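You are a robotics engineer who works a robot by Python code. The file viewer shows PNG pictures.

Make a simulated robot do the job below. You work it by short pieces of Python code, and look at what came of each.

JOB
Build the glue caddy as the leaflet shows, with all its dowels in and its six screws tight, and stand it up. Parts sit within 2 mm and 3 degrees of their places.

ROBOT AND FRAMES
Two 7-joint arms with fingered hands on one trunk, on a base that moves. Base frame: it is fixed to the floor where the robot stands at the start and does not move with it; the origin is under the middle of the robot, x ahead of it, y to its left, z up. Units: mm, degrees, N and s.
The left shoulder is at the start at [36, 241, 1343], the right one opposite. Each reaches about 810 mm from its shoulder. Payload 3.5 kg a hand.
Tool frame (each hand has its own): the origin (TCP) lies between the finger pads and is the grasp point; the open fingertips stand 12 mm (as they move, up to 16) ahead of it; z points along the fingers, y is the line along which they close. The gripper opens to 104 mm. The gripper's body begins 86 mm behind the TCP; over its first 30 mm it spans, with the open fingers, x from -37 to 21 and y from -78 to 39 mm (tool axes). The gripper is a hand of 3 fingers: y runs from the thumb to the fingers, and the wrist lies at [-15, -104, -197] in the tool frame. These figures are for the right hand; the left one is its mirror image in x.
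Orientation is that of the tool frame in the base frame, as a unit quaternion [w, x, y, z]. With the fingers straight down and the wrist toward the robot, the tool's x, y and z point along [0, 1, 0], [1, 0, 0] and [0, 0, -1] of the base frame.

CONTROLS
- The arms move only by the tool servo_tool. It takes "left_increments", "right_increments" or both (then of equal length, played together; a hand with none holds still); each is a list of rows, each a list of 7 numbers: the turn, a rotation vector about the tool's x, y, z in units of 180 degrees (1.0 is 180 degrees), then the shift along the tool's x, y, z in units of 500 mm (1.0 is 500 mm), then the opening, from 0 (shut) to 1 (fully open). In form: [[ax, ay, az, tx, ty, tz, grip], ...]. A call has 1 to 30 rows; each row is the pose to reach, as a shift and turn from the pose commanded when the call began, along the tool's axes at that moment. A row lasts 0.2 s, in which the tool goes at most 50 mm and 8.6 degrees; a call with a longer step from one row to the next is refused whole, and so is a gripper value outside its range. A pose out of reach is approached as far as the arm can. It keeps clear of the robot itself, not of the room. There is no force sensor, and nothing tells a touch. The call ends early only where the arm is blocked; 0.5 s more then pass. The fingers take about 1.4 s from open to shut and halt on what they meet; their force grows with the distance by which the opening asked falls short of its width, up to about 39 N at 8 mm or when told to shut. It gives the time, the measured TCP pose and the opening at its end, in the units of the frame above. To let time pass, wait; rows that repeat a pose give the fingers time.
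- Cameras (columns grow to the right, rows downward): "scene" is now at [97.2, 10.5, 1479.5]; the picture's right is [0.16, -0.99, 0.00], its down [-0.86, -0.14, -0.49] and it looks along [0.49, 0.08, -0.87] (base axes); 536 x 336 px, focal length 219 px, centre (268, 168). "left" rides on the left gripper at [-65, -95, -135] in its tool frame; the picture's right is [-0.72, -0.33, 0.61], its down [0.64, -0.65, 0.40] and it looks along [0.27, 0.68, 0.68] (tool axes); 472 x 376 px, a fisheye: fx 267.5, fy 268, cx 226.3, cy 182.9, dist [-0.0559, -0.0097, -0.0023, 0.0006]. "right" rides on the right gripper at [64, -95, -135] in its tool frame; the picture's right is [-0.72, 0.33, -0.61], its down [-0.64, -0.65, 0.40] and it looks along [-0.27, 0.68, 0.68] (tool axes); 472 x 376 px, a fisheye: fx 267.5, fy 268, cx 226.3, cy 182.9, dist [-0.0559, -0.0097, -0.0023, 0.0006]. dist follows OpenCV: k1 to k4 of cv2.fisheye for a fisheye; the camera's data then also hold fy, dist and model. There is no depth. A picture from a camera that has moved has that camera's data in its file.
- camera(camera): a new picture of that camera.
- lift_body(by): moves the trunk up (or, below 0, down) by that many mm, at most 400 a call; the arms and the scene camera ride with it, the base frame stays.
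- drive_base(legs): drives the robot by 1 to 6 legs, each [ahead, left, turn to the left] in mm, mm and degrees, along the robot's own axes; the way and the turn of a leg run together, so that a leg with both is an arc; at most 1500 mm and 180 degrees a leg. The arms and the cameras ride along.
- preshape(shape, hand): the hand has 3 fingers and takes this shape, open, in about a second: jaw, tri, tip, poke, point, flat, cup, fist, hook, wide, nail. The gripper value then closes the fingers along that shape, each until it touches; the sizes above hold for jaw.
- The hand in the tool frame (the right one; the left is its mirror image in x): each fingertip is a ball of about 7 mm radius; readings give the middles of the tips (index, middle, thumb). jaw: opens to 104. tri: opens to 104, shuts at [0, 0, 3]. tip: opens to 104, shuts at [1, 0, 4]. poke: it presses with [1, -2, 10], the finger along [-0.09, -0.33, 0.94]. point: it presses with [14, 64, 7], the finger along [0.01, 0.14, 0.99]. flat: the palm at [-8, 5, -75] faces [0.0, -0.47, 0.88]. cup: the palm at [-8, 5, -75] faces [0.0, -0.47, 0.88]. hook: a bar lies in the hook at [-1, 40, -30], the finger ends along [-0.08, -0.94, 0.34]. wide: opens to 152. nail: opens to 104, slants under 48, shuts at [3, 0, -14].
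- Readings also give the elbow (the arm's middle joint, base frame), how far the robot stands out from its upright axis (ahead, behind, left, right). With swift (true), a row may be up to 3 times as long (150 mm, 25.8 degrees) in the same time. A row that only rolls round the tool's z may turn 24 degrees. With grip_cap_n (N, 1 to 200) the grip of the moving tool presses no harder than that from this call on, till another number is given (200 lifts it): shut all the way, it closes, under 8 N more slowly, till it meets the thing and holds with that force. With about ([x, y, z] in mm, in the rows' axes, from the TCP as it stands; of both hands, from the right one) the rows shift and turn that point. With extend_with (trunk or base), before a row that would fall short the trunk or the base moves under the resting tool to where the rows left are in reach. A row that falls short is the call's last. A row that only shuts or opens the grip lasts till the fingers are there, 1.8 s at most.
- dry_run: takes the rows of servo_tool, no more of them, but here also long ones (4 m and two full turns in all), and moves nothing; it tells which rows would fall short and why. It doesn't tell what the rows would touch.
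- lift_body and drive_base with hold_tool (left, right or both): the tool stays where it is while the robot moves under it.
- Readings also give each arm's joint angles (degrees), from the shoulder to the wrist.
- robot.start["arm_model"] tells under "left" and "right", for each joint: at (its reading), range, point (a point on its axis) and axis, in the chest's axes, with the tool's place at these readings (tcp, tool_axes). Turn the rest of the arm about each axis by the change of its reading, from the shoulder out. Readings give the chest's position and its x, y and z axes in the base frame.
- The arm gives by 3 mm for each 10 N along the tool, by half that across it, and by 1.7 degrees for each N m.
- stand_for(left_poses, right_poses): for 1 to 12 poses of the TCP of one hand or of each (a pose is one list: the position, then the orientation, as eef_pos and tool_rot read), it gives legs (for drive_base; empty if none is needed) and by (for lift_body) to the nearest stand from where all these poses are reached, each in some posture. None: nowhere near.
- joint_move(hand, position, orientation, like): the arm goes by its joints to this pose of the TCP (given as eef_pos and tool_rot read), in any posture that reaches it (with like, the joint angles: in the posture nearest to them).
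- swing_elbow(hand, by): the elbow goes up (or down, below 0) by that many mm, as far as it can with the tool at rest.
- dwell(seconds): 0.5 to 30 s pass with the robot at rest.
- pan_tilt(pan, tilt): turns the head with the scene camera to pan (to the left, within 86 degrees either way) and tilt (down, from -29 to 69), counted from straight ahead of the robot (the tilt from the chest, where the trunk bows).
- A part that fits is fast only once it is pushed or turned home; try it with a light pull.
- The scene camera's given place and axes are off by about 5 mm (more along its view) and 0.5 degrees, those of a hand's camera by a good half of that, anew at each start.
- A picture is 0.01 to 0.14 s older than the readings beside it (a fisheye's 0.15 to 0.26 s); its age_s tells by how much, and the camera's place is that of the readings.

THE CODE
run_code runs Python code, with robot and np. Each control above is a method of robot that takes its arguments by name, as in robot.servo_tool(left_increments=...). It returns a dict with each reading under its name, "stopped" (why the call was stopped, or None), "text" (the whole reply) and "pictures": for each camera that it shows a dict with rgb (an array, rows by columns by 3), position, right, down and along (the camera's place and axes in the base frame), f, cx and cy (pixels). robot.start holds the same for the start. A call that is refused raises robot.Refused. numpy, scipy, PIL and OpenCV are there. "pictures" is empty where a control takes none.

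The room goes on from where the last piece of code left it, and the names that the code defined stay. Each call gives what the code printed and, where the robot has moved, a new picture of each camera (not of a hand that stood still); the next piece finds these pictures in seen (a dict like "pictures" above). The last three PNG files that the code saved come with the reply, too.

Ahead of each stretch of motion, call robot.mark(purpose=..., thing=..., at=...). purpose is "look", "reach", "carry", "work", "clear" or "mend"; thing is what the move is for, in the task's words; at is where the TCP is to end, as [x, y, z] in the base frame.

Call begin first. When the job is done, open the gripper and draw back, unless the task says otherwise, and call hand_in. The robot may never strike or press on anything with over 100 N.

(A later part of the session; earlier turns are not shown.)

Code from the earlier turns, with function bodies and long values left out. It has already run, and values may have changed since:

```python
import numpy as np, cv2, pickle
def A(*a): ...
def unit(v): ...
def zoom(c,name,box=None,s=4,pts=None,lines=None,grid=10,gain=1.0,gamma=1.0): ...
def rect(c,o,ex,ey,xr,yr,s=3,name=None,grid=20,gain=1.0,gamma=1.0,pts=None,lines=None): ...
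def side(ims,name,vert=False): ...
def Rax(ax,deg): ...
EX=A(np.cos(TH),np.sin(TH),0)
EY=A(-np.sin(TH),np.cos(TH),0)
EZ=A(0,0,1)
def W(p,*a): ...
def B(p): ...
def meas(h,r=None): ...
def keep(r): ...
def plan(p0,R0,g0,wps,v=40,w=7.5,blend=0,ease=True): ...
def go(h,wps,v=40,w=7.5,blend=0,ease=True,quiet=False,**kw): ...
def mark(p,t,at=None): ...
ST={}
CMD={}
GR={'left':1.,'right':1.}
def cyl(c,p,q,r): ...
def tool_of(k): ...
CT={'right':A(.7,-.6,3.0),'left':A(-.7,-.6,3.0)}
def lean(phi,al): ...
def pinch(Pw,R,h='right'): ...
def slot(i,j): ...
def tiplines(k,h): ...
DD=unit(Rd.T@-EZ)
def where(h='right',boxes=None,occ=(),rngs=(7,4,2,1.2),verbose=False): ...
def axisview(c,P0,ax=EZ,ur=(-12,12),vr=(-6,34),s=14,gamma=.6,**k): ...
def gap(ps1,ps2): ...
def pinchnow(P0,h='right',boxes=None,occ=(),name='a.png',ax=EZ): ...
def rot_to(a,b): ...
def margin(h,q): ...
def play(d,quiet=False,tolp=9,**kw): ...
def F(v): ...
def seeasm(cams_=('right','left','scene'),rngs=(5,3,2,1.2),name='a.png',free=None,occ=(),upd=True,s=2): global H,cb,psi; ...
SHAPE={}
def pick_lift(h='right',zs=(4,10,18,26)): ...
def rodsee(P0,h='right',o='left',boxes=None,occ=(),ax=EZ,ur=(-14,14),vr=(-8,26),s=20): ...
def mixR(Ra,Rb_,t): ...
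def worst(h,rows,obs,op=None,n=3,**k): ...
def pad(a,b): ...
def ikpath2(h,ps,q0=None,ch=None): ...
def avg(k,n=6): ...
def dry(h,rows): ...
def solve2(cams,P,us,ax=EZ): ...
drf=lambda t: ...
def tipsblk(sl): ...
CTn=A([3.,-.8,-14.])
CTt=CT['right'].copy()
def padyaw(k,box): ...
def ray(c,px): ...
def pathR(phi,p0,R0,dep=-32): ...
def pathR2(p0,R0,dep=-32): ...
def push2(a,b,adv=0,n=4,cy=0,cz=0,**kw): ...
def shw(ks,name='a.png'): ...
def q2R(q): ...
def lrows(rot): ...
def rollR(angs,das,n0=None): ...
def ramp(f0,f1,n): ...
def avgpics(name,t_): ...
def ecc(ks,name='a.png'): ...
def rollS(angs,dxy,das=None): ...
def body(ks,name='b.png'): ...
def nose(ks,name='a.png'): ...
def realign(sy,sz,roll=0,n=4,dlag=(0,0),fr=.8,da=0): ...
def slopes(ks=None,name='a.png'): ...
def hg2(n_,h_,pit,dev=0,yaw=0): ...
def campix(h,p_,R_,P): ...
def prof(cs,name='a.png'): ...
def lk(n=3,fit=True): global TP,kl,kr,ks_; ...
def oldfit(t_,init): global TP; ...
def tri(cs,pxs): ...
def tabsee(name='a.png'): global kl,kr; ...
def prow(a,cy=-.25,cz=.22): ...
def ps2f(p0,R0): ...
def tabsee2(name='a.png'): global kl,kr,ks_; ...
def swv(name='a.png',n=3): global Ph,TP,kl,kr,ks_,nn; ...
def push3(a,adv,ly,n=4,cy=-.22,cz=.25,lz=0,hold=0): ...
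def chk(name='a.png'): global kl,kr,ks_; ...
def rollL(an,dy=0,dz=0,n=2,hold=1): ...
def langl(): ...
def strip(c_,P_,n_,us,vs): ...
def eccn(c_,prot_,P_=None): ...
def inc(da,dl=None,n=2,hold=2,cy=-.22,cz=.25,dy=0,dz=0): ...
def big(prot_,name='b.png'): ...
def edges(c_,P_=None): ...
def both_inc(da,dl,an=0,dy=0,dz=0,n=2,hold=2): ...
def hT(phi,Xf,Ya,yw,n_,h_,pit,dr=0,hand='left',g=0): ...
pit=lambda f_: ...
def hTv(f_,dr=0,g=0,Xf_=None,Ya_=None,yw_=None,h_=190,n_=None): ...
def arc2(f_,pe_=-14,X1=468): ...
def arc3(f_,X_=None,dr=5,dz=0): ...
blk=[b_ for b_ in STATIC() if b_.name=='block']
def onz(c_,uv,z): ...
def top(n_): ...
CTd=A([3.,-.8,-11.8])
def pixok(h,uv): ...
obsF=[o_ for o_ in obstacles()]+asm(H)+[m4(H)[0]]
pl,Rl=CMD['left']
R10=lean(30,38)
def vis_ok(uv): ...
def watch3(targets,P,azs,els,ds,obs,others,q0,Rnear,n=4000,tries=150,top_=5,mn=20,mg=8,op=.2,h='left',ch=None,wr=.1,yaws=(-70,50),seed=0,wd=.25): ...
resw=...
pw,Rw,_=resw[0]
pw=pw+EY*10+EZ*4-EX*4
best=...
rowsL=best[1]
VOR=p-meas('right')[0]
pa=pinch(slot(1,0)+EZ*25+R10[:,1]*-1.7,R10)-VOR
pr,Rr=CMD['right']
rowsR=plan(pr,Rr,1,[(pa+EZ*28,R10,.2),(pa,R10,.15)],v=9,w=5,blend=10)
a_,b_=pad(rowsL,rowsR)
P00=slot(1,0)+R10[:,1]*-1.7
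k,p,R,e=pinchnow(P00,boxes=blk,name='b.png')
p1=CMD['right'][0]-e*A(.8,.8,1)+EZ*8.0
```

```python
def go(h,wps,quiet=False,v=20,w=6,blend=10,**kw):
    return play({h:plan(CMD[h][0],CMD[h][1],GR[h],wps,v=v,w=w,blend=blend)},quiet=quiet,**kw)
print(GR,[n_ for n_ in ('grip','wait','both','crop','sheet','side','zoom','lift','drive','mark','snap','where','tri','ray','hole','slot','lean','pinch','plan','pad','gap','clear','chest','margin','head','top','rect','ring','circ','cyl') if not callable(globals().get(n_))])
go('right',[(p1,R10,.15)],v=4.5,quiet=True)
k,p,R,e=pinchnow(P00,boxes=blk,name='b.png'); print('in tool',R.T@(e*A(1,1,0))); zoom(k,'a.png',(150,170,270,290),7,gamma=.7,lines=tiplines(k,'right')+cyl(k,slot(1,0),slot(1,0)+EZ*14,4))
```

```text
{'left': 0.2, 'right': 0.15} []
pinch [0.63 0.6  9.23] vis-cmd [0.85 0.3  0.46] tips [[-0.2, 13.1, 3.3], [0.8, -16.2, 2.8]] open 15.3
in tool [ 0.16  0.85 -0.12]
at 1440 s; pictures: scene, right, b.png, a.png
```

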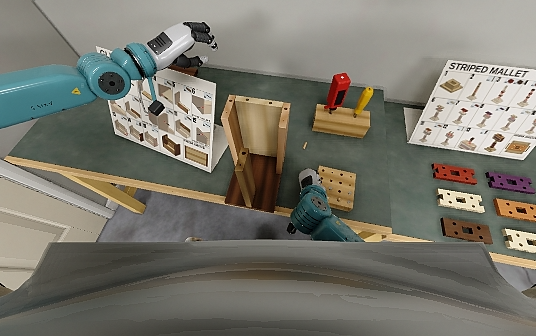

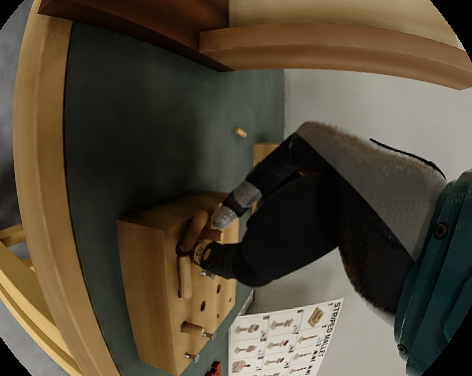

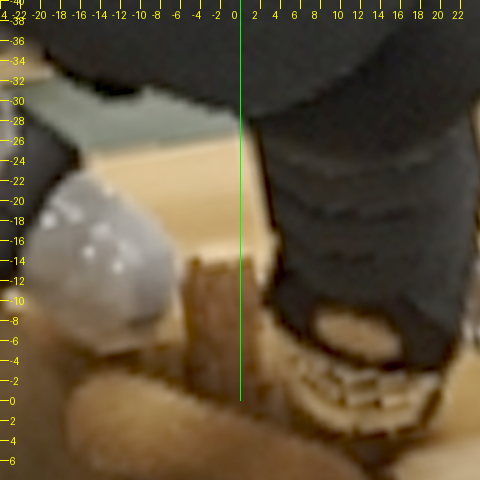

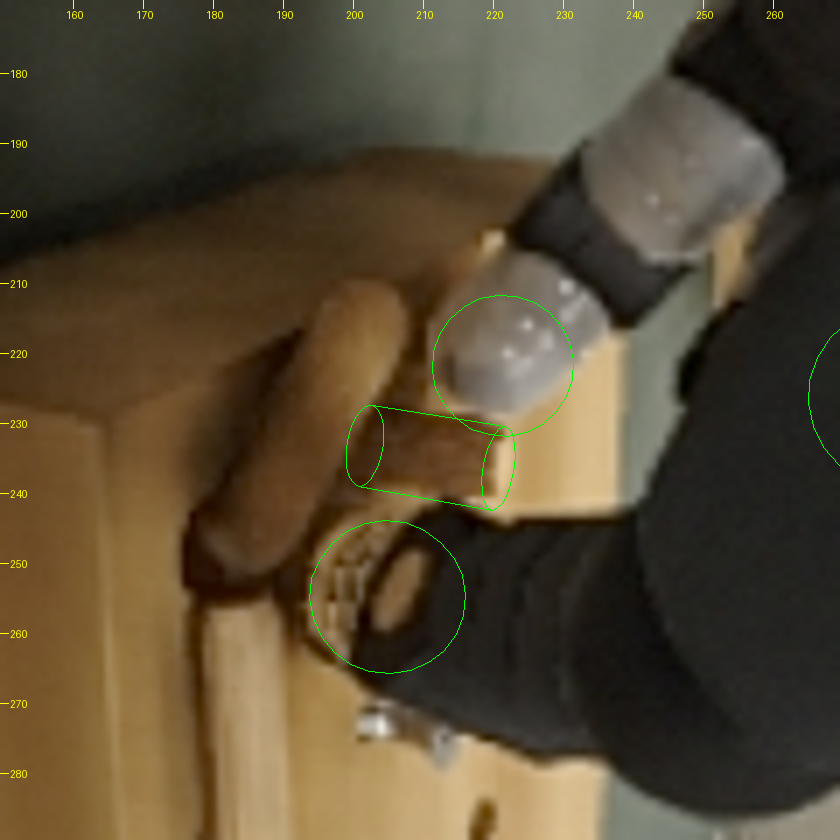

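```python
mark('carry','dowel',CMD['right'][0]+EZ*26)
k,p,R=pick_lift()
DD10=R10.T@-EZ; ROD=(CT['right']+DD10*25,-DD10)
t=p+R@ROD[0]; im,u=axisview(k,t,EZ,ur=(-16,16),vr=(-14,36),s=16,lines=[A([t,t+EZ*30])],gamma=.5); im.save('b.png'); print(B(t)-B(slot(1,0)),u,DD,DD10)
```

```text
1.8 [[-0.2, 11.2, 5.3], [-8.4, -4.1, -46.9], [0.1, -9.7, 2.9]]
1.5 [[1.3, 8.9, 4.6], [-8.7, -3.4, -53.9], [0.1, -9.7, 2.9]]
[-2.23 -0.83  6.38] [-0.14 -0.99  0.  ] [0.64 0.   0.77] [0.62 0.   0.79]
at 1442 s; pictures: scene, right, a.png, b.png
```

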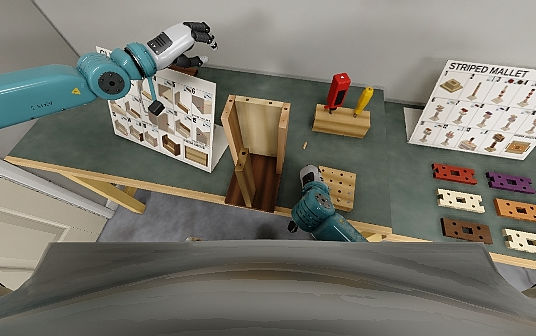

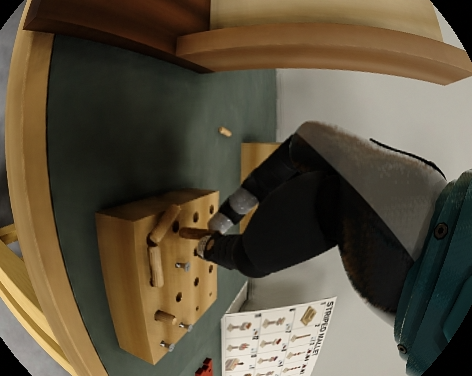

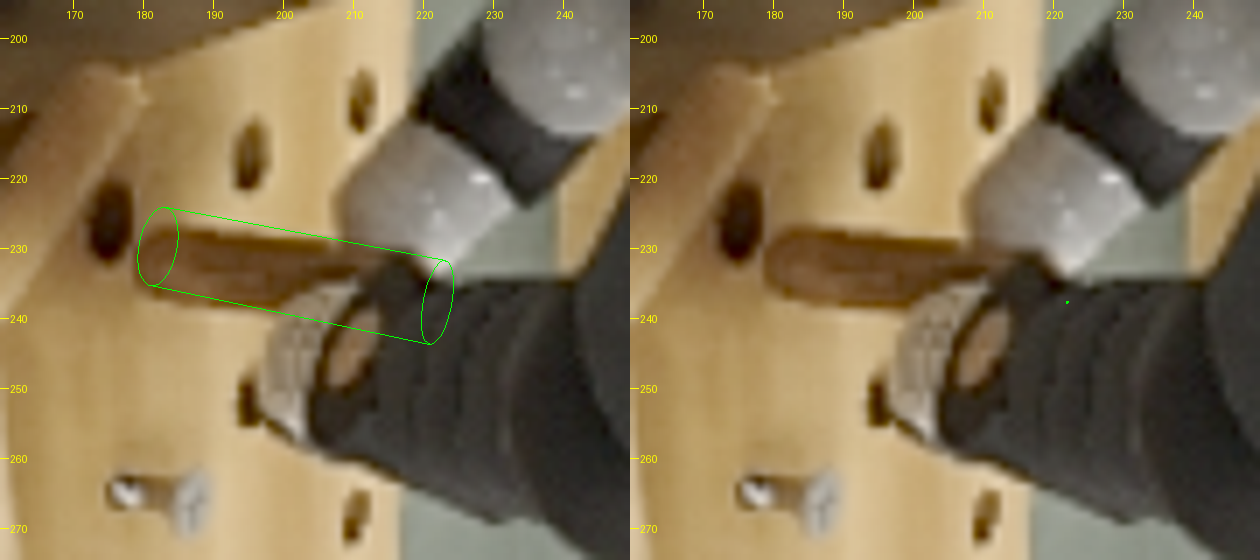

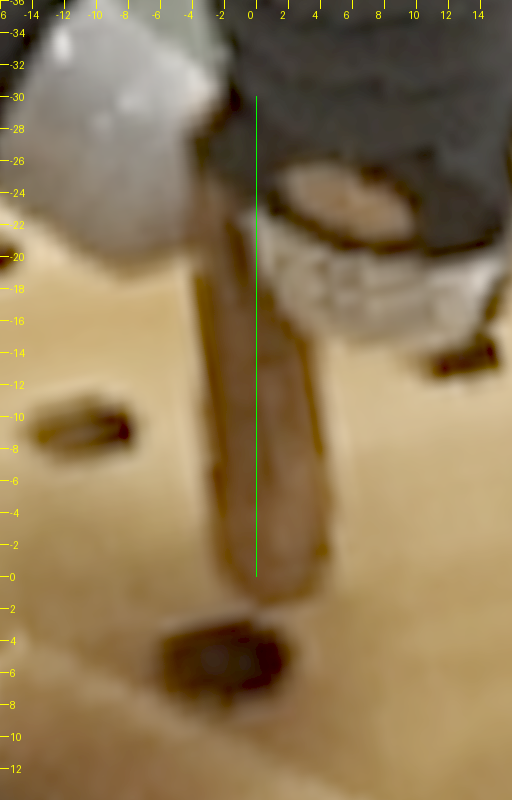

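```python
P0=top('rL'); VOR=p-meas('right')[0]; Ri=lean(75,38)
pe=P0+EZ*13-Ri@ROD[0]-VOR; pr,Rr=CMD['right']
wR=[(pr+EZ*40,Rr,0),(W(385,-545,1030),mixR(Rr,Ri,.55),0),(W(415,-470,1125),mixR(Rr,Ri,.85),0),(pe+EZ*14-EY*30,Ri,0),(pe,Ri,0)]
ps=plan(pr,Rr,0,wR,blend=25,v=30,w=5); w_=worst('right',ps[2:],obsF,op=.1); g_=gap([CMD['left']+(.2,)],ps); print(len(ps),w_,dry('right',ps),g_); assert w_[2][0][0]>8 and g_[0]>15 and dry('right',ps)=='ok'
mark('carry','dowel',pe)
play({'right':ps})
cams=seeasm(name=None,free=dict(AX=3,AY=3,Aa=2)); P0=top('rL')
k,cl,tip,d=rodsee(P0,vr=(-8,44),s=15)
```

```text
19 (np.float64(0.1), 8, [(17, 'fing', 'railR'), (45, 'thumb', 'railL'), (49, 'thumb', 'bottom')]) ok (18, 18, 'palm', 'fing')
right bench [ 459.06 -303.46 1111.3 ] off [-0.04 -2.31  0.87] ang [-0.12  0.08  0.1 ] open 1.7 q [56.5, -2.7, -63.5, 94.2, 12.3, -82.1, -4.5] elbow [ 302. -635. 1173.]
t 1446.3 robot bench [ -12.77 -490.84] head 28.5 chest z 1339.7 stopped None
AX=375.55(0.60) AY=-372.22(0.51) Aa=-0.27(0.13)
resid [(1955, 238, 0.2), (1956, 147, 0.21), (1957, 265, 0.15)]
pred tip [ 0.24 -1.13 14.5 ] dir [-0.  0.  1.] vis-cmd [-0.49 -0.61  0.16] open 1.7 [[1.3, 8.9, 4.6], [0.1, -9.7, 2.9]]
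right u [-0.35 -0.94  0.  ] cam [153.09 -57.37 109.14]
left u [ 0.66 -0.75  0.  ] cam [109.13  96.22  82.32]
at 1446 s; pictures: scene, right, b.png
```

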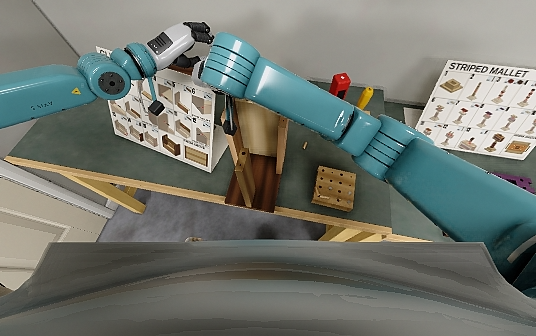

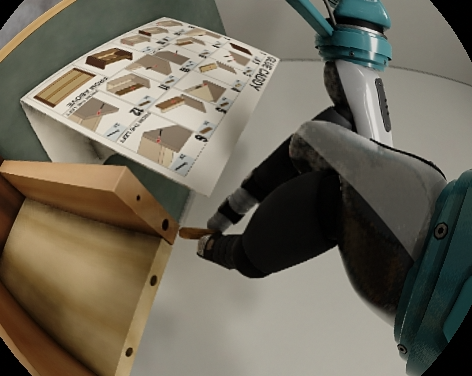

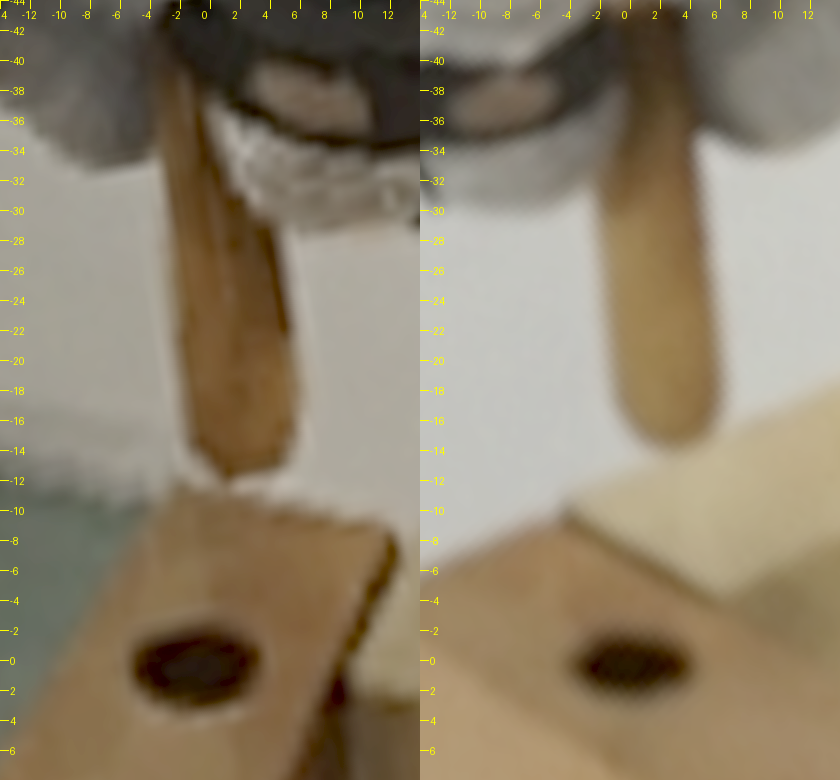

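```python
def fix(cams,P0,du,sl,ztip,zgo,f=1.,n=4,h='right'):
    e_=solve2(cams,P0,du); s_=solve2(cams,P0,sl); d_=unit(EZ+s_); pc,Rc=CMD[h]; tipw=P0+e_+EZ*ztip
    pm=meas(h)[0]; vo=tool_of(cams[0])[0]-pm; tipm=tipw-vo; Q=rot_to(d_,unit(d_+f*(EZ-d_)))
    p1=(P0-vo+EZ*zgo)+Q@(pm-tipm)+(pc-pm)*A(.5,.5,.5); R1=Q@Rc
    print('err',F(e_).round(1),'slope',F(s_).round(3),'move',F(p1-pc).round(1))
    return [(pc+(p1-pc)*f_,mixR(Rc,R1,min(1,f_*1.25)),0) for f_ in (np.sin(np.linspace(0,np.pi/2,n+1))[1:])]
rows=fix((k,cl),P0,(3.35,2.7),(-.093,-.097),15,3.); print(dry('right',rows),gap([CMD['left']+(.2,)],rows)); assert dry('right',rows)=='ok'
play({'right':rows},quiet=True)
k,cl,tip,d=rodsee(P0,vr=(-8,30),s=20)
```

```text
err [ 0.  -3.6  0. ] slope [-0.02  0.11  0.  ] move [  0.6  -0.5 -11.4]
ok (22, 0, 'palm', 'fing')
pred tip [0.47 1.89 3.79] dir [ 0.02 -0.11  0.99] vis-cmd [-0.19 -0.1   0.75] open 1.7 [[1.3, 8.9, 4.6], [0.1, -9.7, 2.9]]
right u [-0.38 -0.92  0.  ] cam [155.56 -64.3   87.75]
left u [ 0.66 -0.75  0.  ] cam [108.86  96.05  82.71]
at 1447 s; pictures: scene, right, b.png
```

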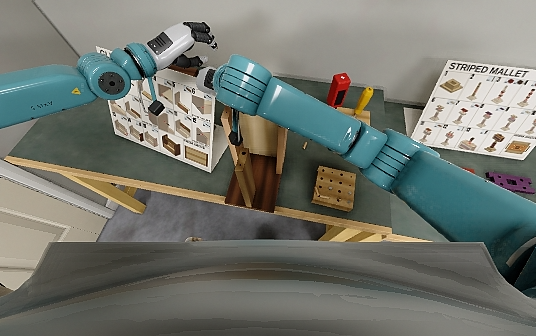

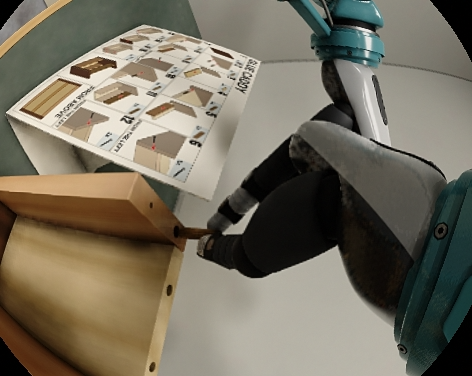

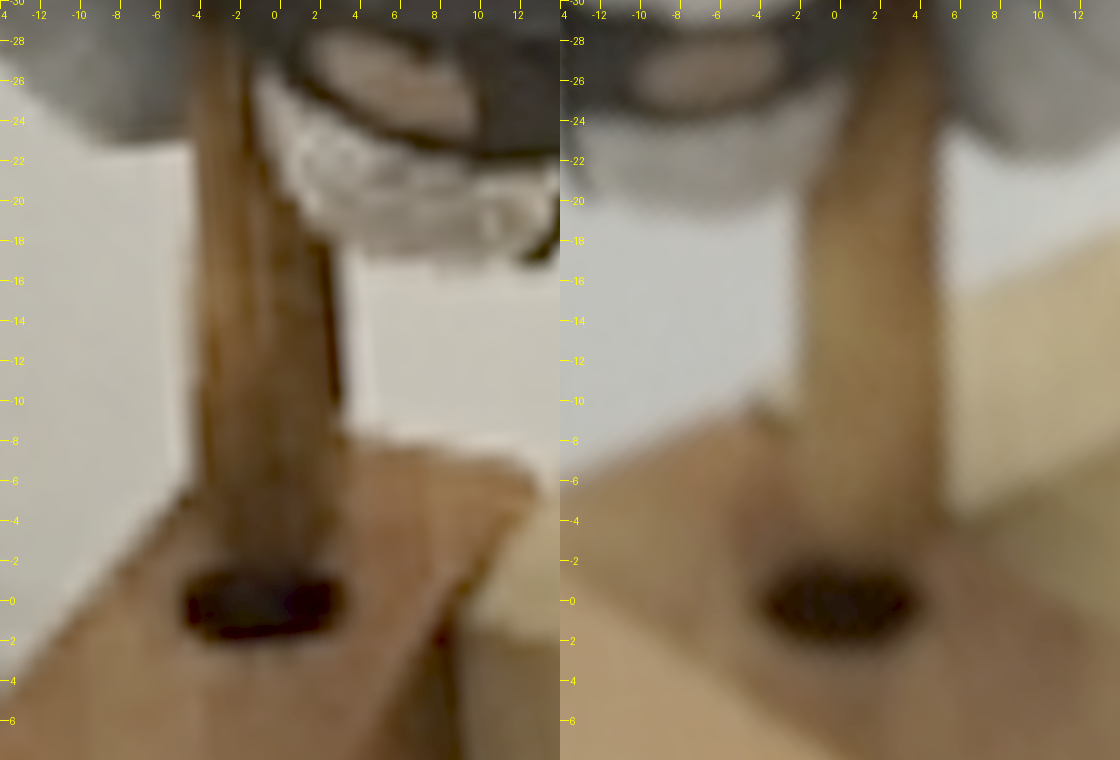

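```python
def step(cams,P0,du,dzs,h='right',g=0,extra=None):
    e_=solve2(cams,P0,du); pc,Rc=CMD[h]; m0=meas(h)[0]; ex=0 if extra is None else extra
    play({h:[(pc-e_+ex-EZ*z,Rc,g) for z in dzs]},quiet=True); print('asked',F(-e_).round(1),'moved',F(meas(h)[0]-m0).round(1),'lag',F(meas(h)[0]-CMD[h][0]).round(1))
step((k,cl),P0,(.45,1.5),(1.2,3.2))
k,cl,tip,d=rodsee(P0,vr=(-8,30),s=20)
```

```text
asked [-1.2  1.  -0. ] moved [-2.1  0.4 -2.9] lag [ 0.7 -1.6 -0.2]
pred tip [-1.12  3.12  1.65] dir [ 0.03 -0.1   0.99] vis-cmd [-0.6   0.18  1.81] open 1.7 [[1.3, 8.9, 4.6], [0.1, -9.7, 2.9]]
right u [-0.38 -0.93  0.  ] cam [154.03 -63.    85.54]
left u [ 0.66 -0.75  0.  ] cam [108.84  96.19  82.65]
at 1448 s; pictures: scene, b.png
```

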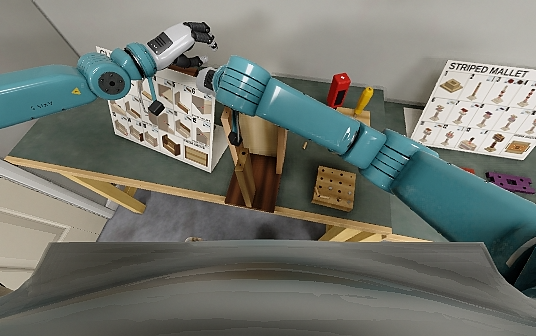

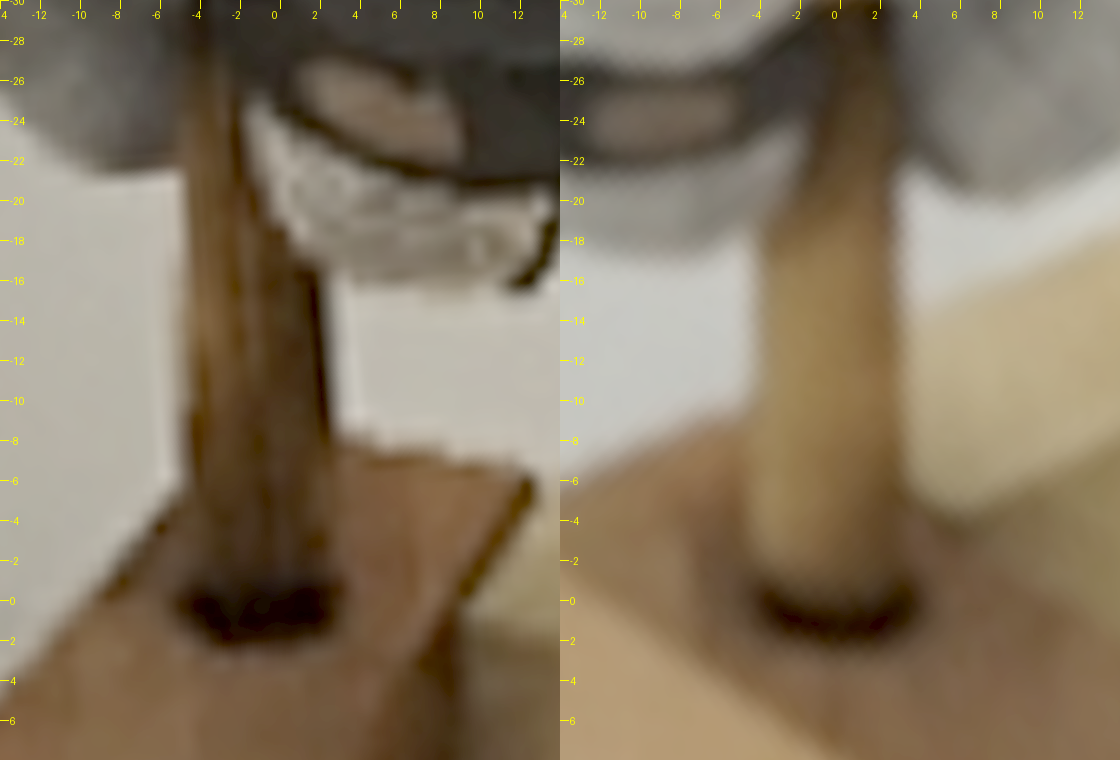

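```python
mark('work','dowel',CMD['right'][0]-EZ*9)
step((k,cl),P0,(.1,-.35),(2,4,6))
k,cl,tip,d=rodsee(P0,vr=(-8,30),s=20)
```

```text
asked [ 0.4 -0.1 -0. ] moved [ 0.6 -0.2 -5.9] lag [ 0.9 -1.7 -0.1]
pred tip [-0.44  3.55 -5.37] dir [ 0.02 -0.1   0.99] vis-cmd [-0.38  0.71  0.79] open 2.9 [[1.3, 8.9, 4.6], [0.1, -9.7, 2.9]]
right u [-0.38 -0.93  0.  ] cam [154.5  -62.9   78.67]
left u [ 0.66 -0.75  0.  ] cam [109.24  95.79  82.64]
at 1449 s; pictures: scene, right, b.png
```

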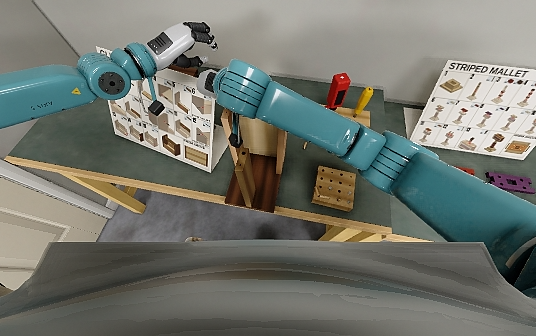

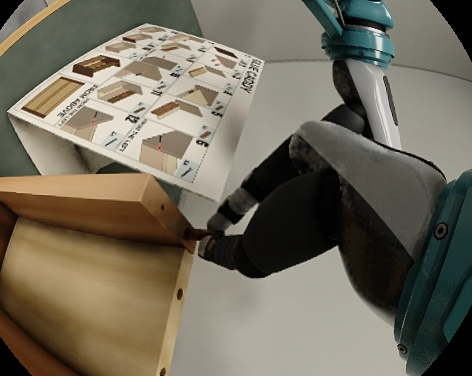

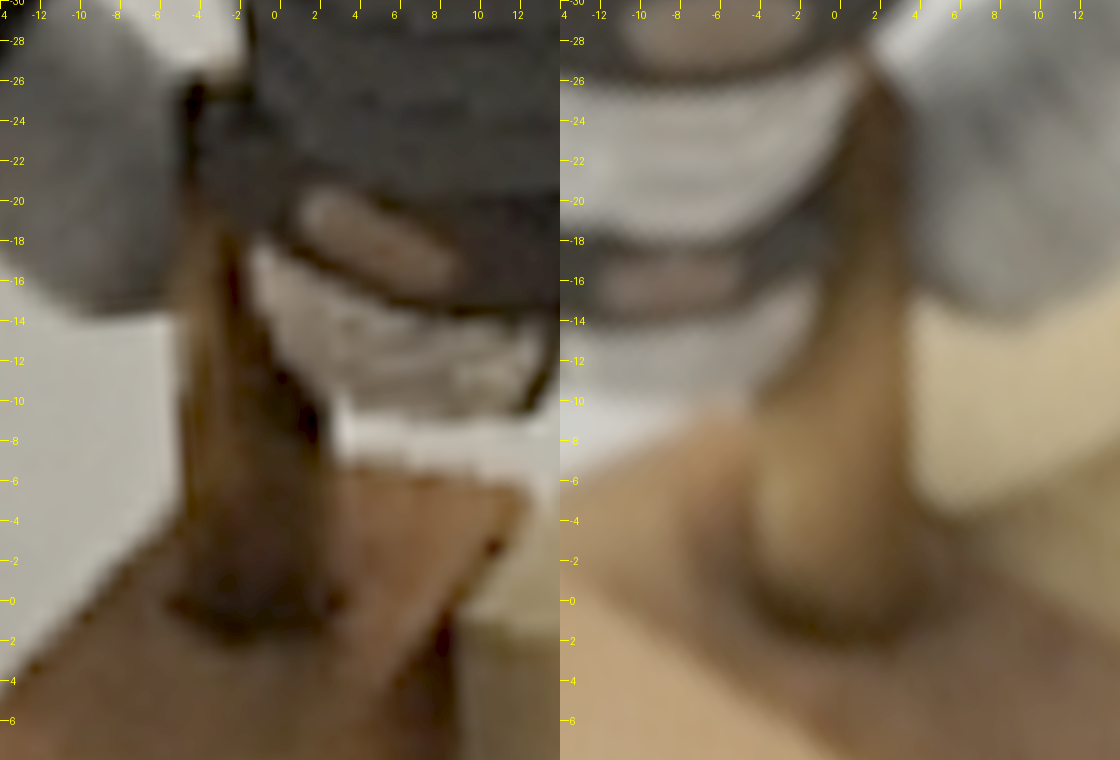

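```python
step((k,cl),P0,(0,0),(2.5,5))
k,cl,tip,d=rodsee(P0,vr=(-8,30),s=20)
```

```text
asked [ 0.  0. -0.] moved [ 0.7  0.1 -2.5] lag [ 1.6 -1.6  2.4]
pred tip [-0.01  3.48 -7.63] dir [ 0.03 -0.11  0.99] vis-cmd [0.08 0.6  3.52] open 2.9 [[1.3, 8.9, 4.6], [0.1, -8.5, 2.3]]
right u [-0.38 -0.93  0.  ] cam [154.97 -63.24  76.1 ]
left u [ 0.66 -0.75  0.  ] cam [109.22  95.79  82.55]
at 1450 s; pictures: scene, right, b.png
```

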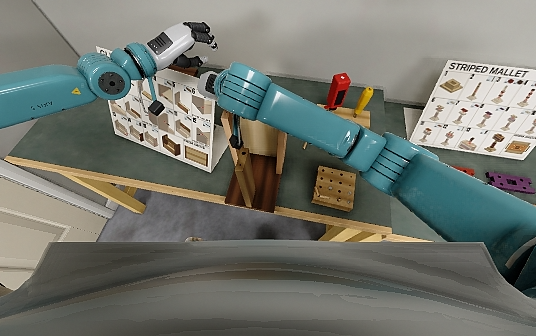

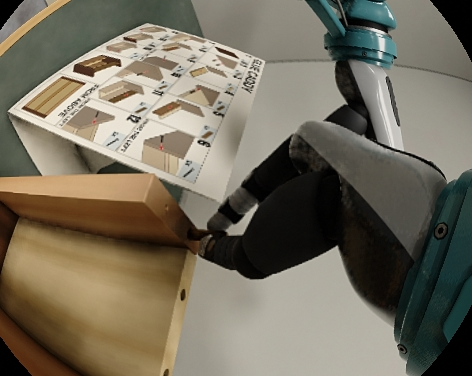

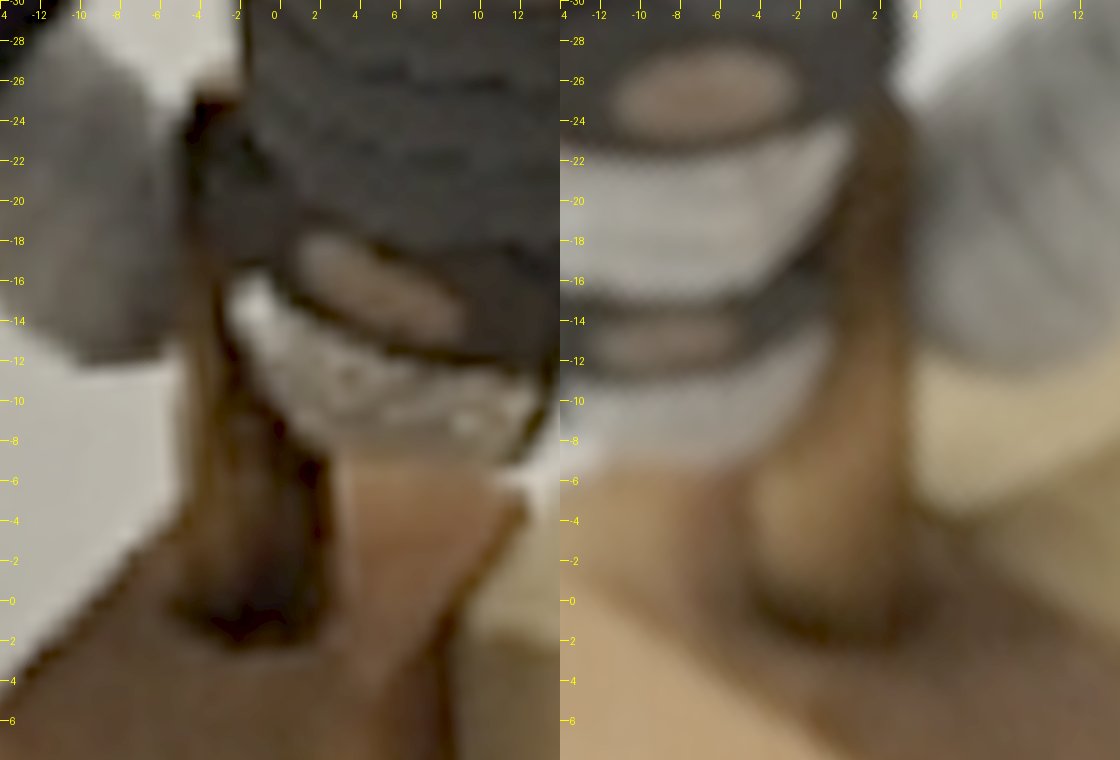

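```python
p0,R0=CMD['right']; pm=p0+EZ*2.5
RLB=lean(120,-6); LBp=W(358.6,-569,839.6); pH=LBp+EZ*62-RLB@CTd
rows=[(pm,R0,.1),(pm,R0,.17),(pm,R0,.17)]
mark('clear','dowel',pm+EZ*40)
play({'right':rows},quiet=True)
k,cl,tip,d=rodsee(P0,vr=(-8,34),s=14)
wR=[(pm-R0[:,2]*12+EZ*22,R0,.17),(W(440,-430,1130),mixR(R0,RLB,.2),.17),(W(400,-545,1090),mixR(R0,RLB,.55),.17),(pH+EZ*60-EY*8,RLB,.17),(pH,RLB,.17)]
ps=plan(pm,R0,.17,wR,blend=25,v=32,w=6); rr=ikpath2('right',ps); print(len(ps),worst('right',ps[2:],obsF,op=1.),dry('right',ps),gap([CMD['left']+(.2,)],ps),rr[-1][0].round(),min(round(margin('right',r_[0])) for r_ in rr))
```

```text
pred tip [-1.03  3.4  -9.09] dir [ 0.02 -0.1   0.99] vis-cmd [-1.01  0.59 -0.42] open 19.4 [[-0.1, 15.5, 4.0], [-0.1, -16.6, 3.5]]
right u [-0.38 -0.93  0.  ] cam [153.82 -62.89  75.24]
left u [ 0.66 -0.75  0.  ] cam [109.15  96.01  82.38]
18 (np.float64(0.1), 20, [(33, 'fing', 'railR'), (45, 'thumb', 'block'), (58, 'thumb', 'railR')]) ok (22, 0, 'palm', 'fing') [ 44.  38. -66.  87.  91. -71. -73.] 20
at 1452 s; pictures: scene, right, b.png
```

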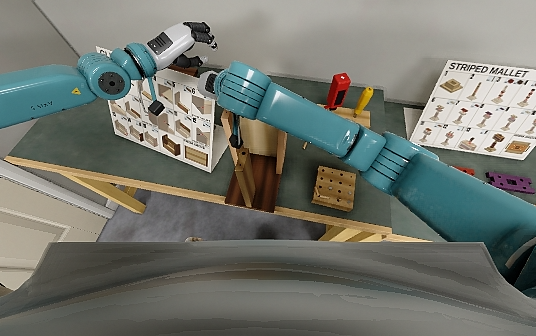

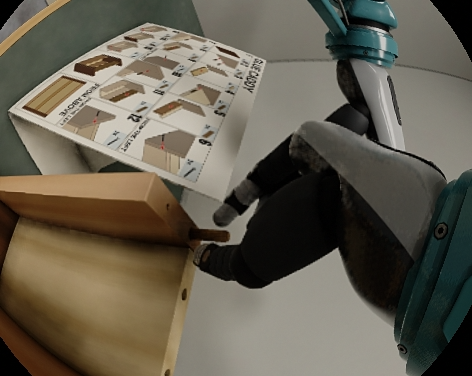

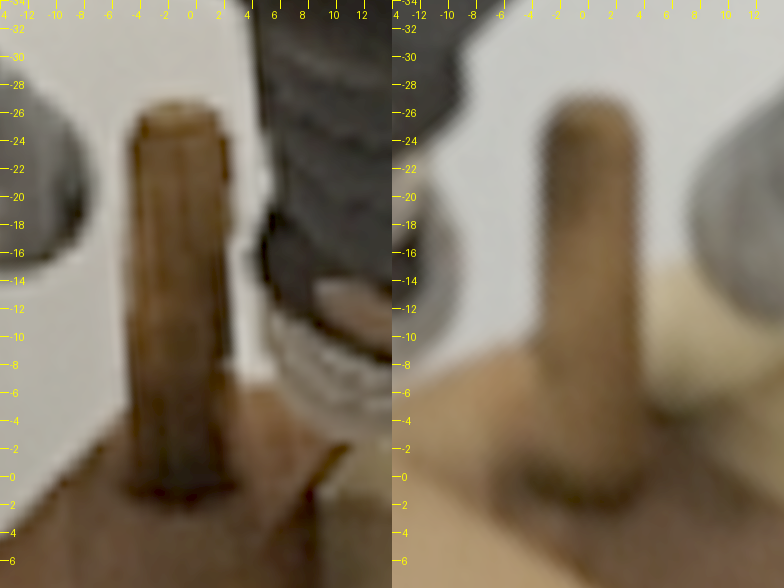

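```python
STAND={'rL':26}
def tipgap(rows,tips,skip=()):
    w=999
    for p_,R_,_ in rows:
        for t_ in tips:
            q=p_+R_@A(t_)
            for n_,ht in STAND.items():
                if n_ in skip: continue
                v=q-top(n_); w=min(w,np.linalg.norm([v[0],v[1],max(0,v[2]-ht)])-11)
    return round(w,1)
wR[0]=(pm-R0[:,2]*12+EZ*32,R0,.17)
ps=plan(pm,R0,.17,wR,blend=16,v=32,w=6); ps=[(pm+EZ*6-R0[:,2]*2,R0,.17)]+ps
dense=[(a_[0]*(1-f_)+b_[0]*f_,a_[1],0) for a_,b_ in zip(ps[:-1],ps[1:]) for f_ in (0,.25,.5,.75)]
print(len(ps),tipgap(dense,[(0,15.5,4),(0,-16.6,3.5)]),dry('right',ps)); assert tipgap(dense,[(0,15.5,4),(0,-16.6,3.5)])>2.5 and dry('right',ps)=='ok'
mark('reach','dowel',LBp-RLB@CTd)
play({'right':ps})
keep(robot.preshape(shape='nail',hand='right')); GR['right']=1.; SHAPE['right']='nail'; CT['right']=CTn
k,p,R=where('right',blk); k=avg(k,3); VOR=p-meas('right')[0]; print(VOR)
cB=W(355,-585,839.6)
rect(k,cB,-EY,EX,(-35,45),(-35,35),14,grid=5,gamma=.7,name='a.png',pts=[LBp]+[slot(i,j)+EZ*4 for i in range(3) for j in range(3)])
```

```text
20 5.0 ok
right bench [ 358.92 -567.82  890.8 ] off [-0.79 -0.38  1.25] ang [ 0.25 -0.08  0.07] open 19.4 q [34.4, 33.6, -51.0, 87.3, 82.1, -79.7, -73.3] elbow [ 247. -840. 1125.]
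t 1456.1 robot bench [ -12.77 -490.84] head 28.5 chest z 1339.7 stopped None
[ 0.73  2.19 -0.67]
at 1457 s; pictures: scene, right, a.png
```

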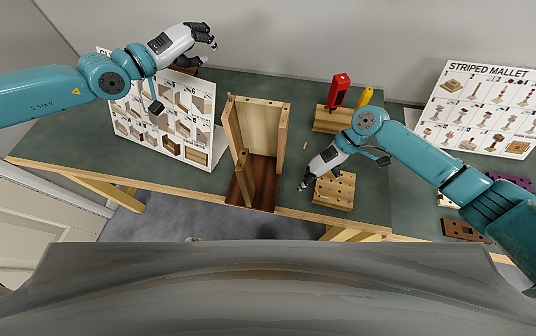

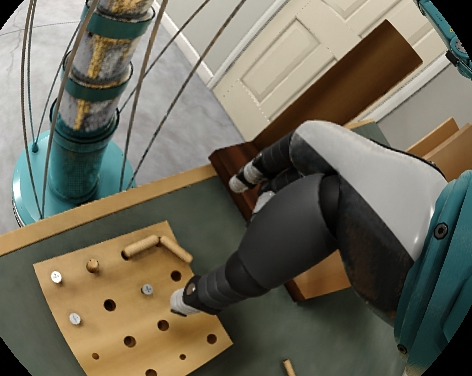

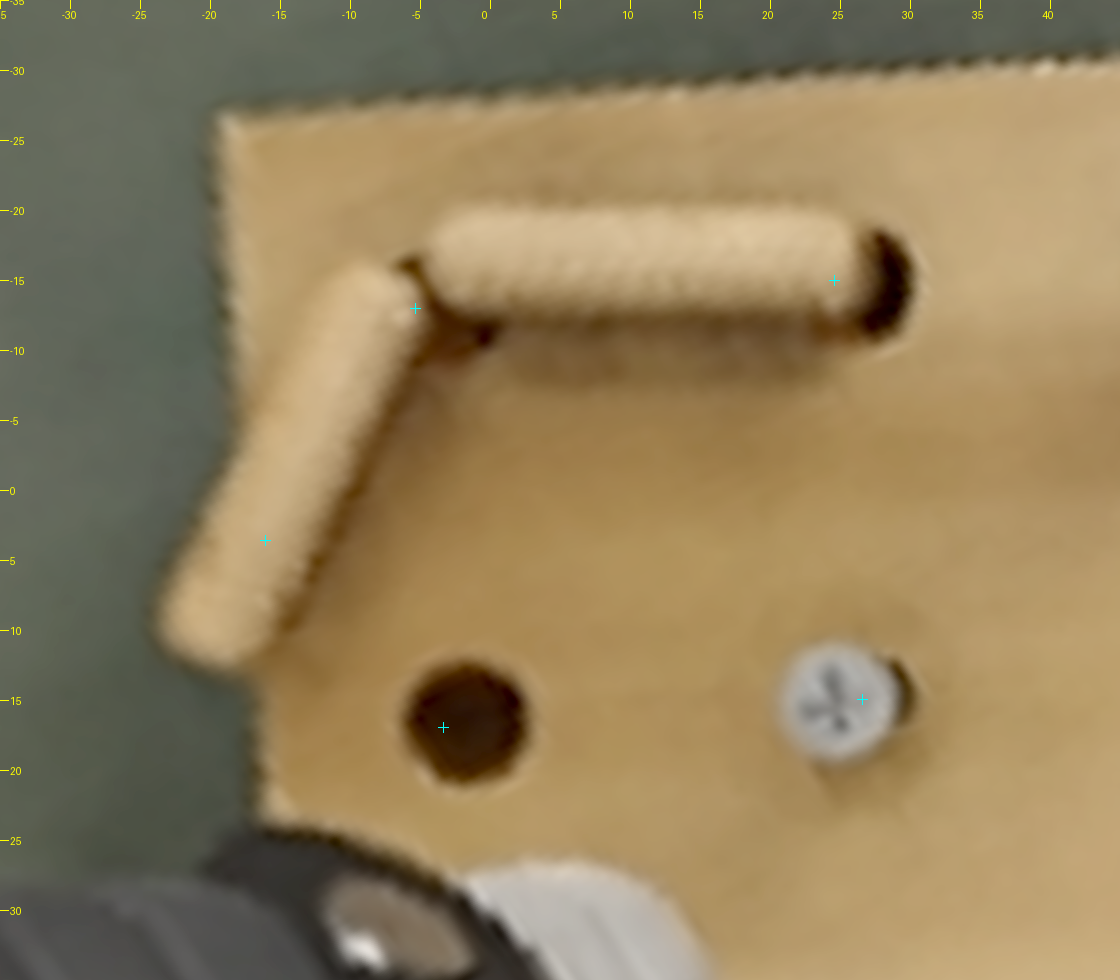

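```python
RLB=lean(124,-6); dB=W(np.cos(np.radians(25)),np.sin(np.radians(25)),0); LBp=W(353.3,-571,835.6)+dB*5; PB=LBp-RLB[:,1]*.5
p0,R0=CMD['right']; off=VOR*A(1,1,0); p1=PB+EZ*20-RLB@CTn-off
rows=plan(p0,R0,1,[(p0-EZ*8,mixR(R0,RLB,.5),.5),(p1+EZ*12,RLB,.2),(p1,RLB,.18)],v=7,blend=4); rows.append((p1,RLB,.18)); assert dry('right',rows)=='ok'
play({'right':rows},quiet=True,grip_cap_n=5)
def nailsee(PB,boxes,zc=4,name='a.png'):
    k,p,R=where('right',boxes); k=avg(k,2); tp=A(ST['r']['right_fingertips']); e=p+R@CTn-PB
    print('pinch',B(e).round(1),'tool',(R.T@(e*A(1,1,0))).round(1),'tips z',[round(float((p+R@t_-PB)[2]),1) for t_ in tp[[0,2]]],tp[[0,2]].tolist(),'lag',B(meas('right')[0]-CMD['right'][0]).round(1),'open',ST['r']['right_opening'])
    ey=unit(R[:,1]*A(1,1,0)); ex=np.cross(ey,-EZ)
    a_=rect(k,PB+EZ*zc,ex,-ey,(-35,35),(-25,55),10,grid=5,gamma=.7,pts=[PB+EZ*zc]+[(p+R@t_)*A(1,1,0)+EZ*(PB[2]+zc) for t_ in tp[[0,2]]])
    side([a_,zoom(k,None,(150,170,280,290),6,gamma=.7,lines=tiplines(k,'right'))],name); return k,p,R,e
k,p,R,e=nailsee(PB,blk)
```

```text
pinch [-1.2 -1.4 18.7] tool [ 1.8 -0.5  0.2] tips z [18.6, 20.0] [[2.5, 14.9, -13.9], [2.2, -17.6, -15.3]] lag [ 1.2 -1.4 -1.5] open 18.5
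at 1459 s; pictures: scene, right, a.png
```

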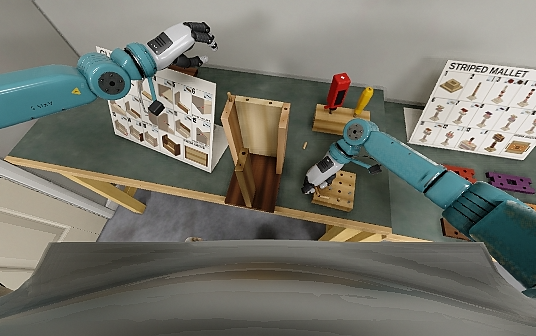

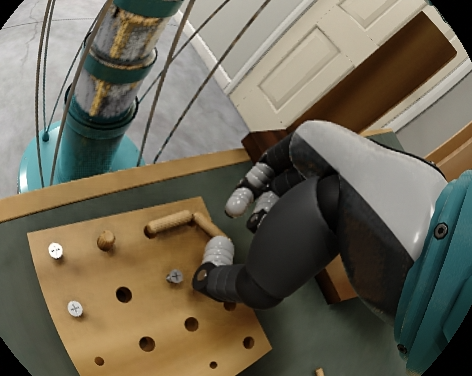

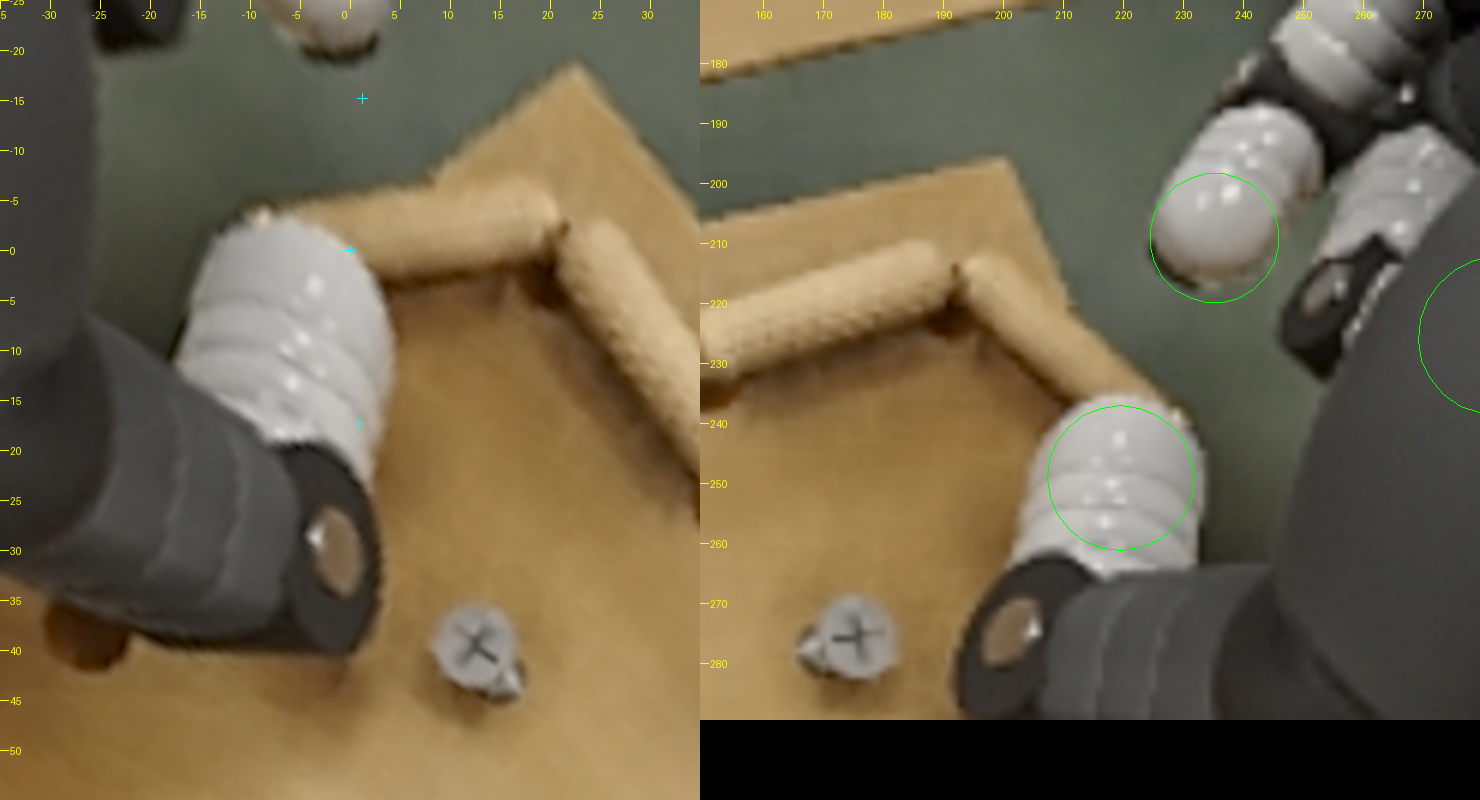

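```python
p0,R0=CMD['right']; R1=R0@Rax((1,0,0),-2.3)
print([(R_@(A(2.5,14.9,-13.9)-A(2.2,-17.6,-15.3)))[2] for R_ in (R0,R1)])
pc_=p0+R0@CTn; tgt=pc_-e*A(.8,.8,1)+EZ*(6.3-.6); p1=tgt-R1@CTn
rows=[(p0+(p1-p0)*f_,mixR(R0,R1,min(1,f_*1.5)),.18) for f_ in (.3,.6,.82,.95,1)]
play({'right':rows},quiet=True)
k,p,R,e=nailsee(PB,blk)
```

```text
[np.float64(-1.3609721145352869), np.float64(-0.06271218900326067)]
pinch [-0.7 -0.2  6.6] tool [0.7 0.2 0.1] tips z [7.4, 7.2] [[3.0, 17.1, -14.2], [2.2, -17.6, -15.3]] lag [-1.1 -1.6  0.6] open 19.2
at 1461 s; pictures: scene, right, a.png
```

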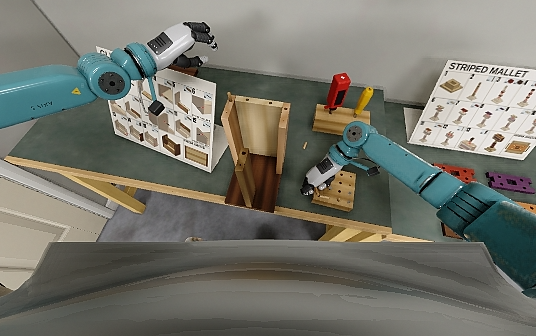

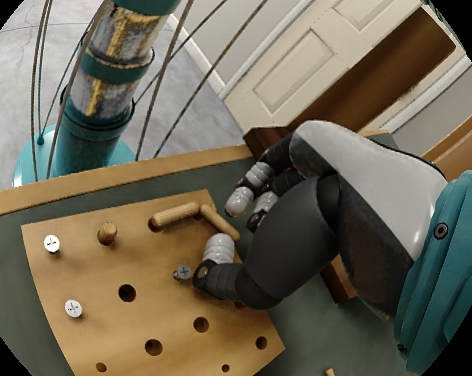

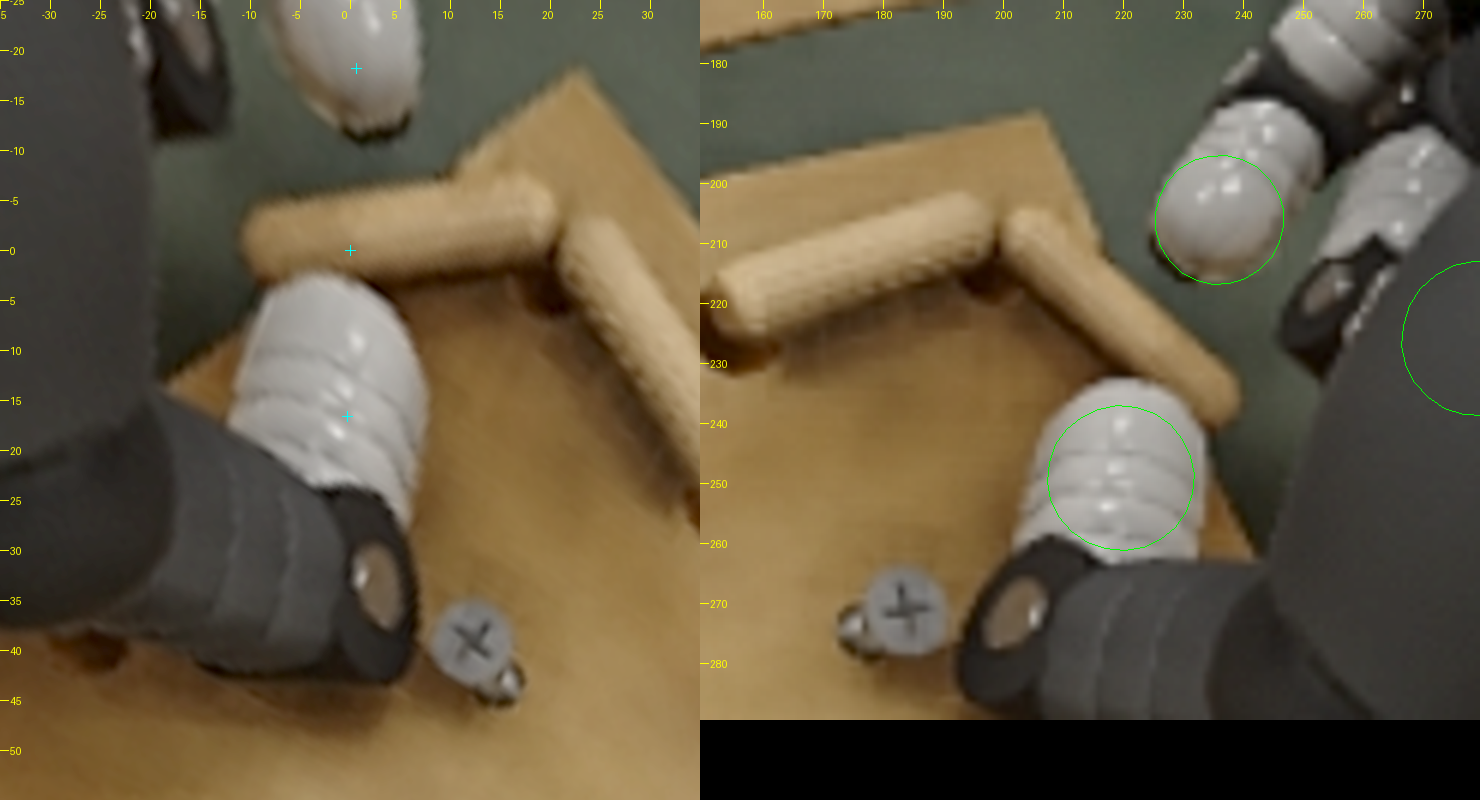

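```python
p0,R0=CMD['right']; p1=p0-EZ*1.0
play({'right':[(p1,R0,.18),(p1,R0,.18)]},quiet=True); print(B(meas('right')[0]-p1))
play({'right':[(p1,R0,0)]*5},quiet=True,grip_cap_n=5)
k,p,R,e=nailsee(PB,blk)
```

```text
[-1.41 -0.57  1.64]
pinch [-0.7 -0.6  6.2] tool [ 0.9 -0.1  0.1] tips z [6.7, 8.8] [[4.2, 5.7, -14.1], [2.6, -11.4, -17.0]] lag [-1.7 -1.1  0.5] open 3.6
at 1464 s; pictures: scene, right, a.png
```

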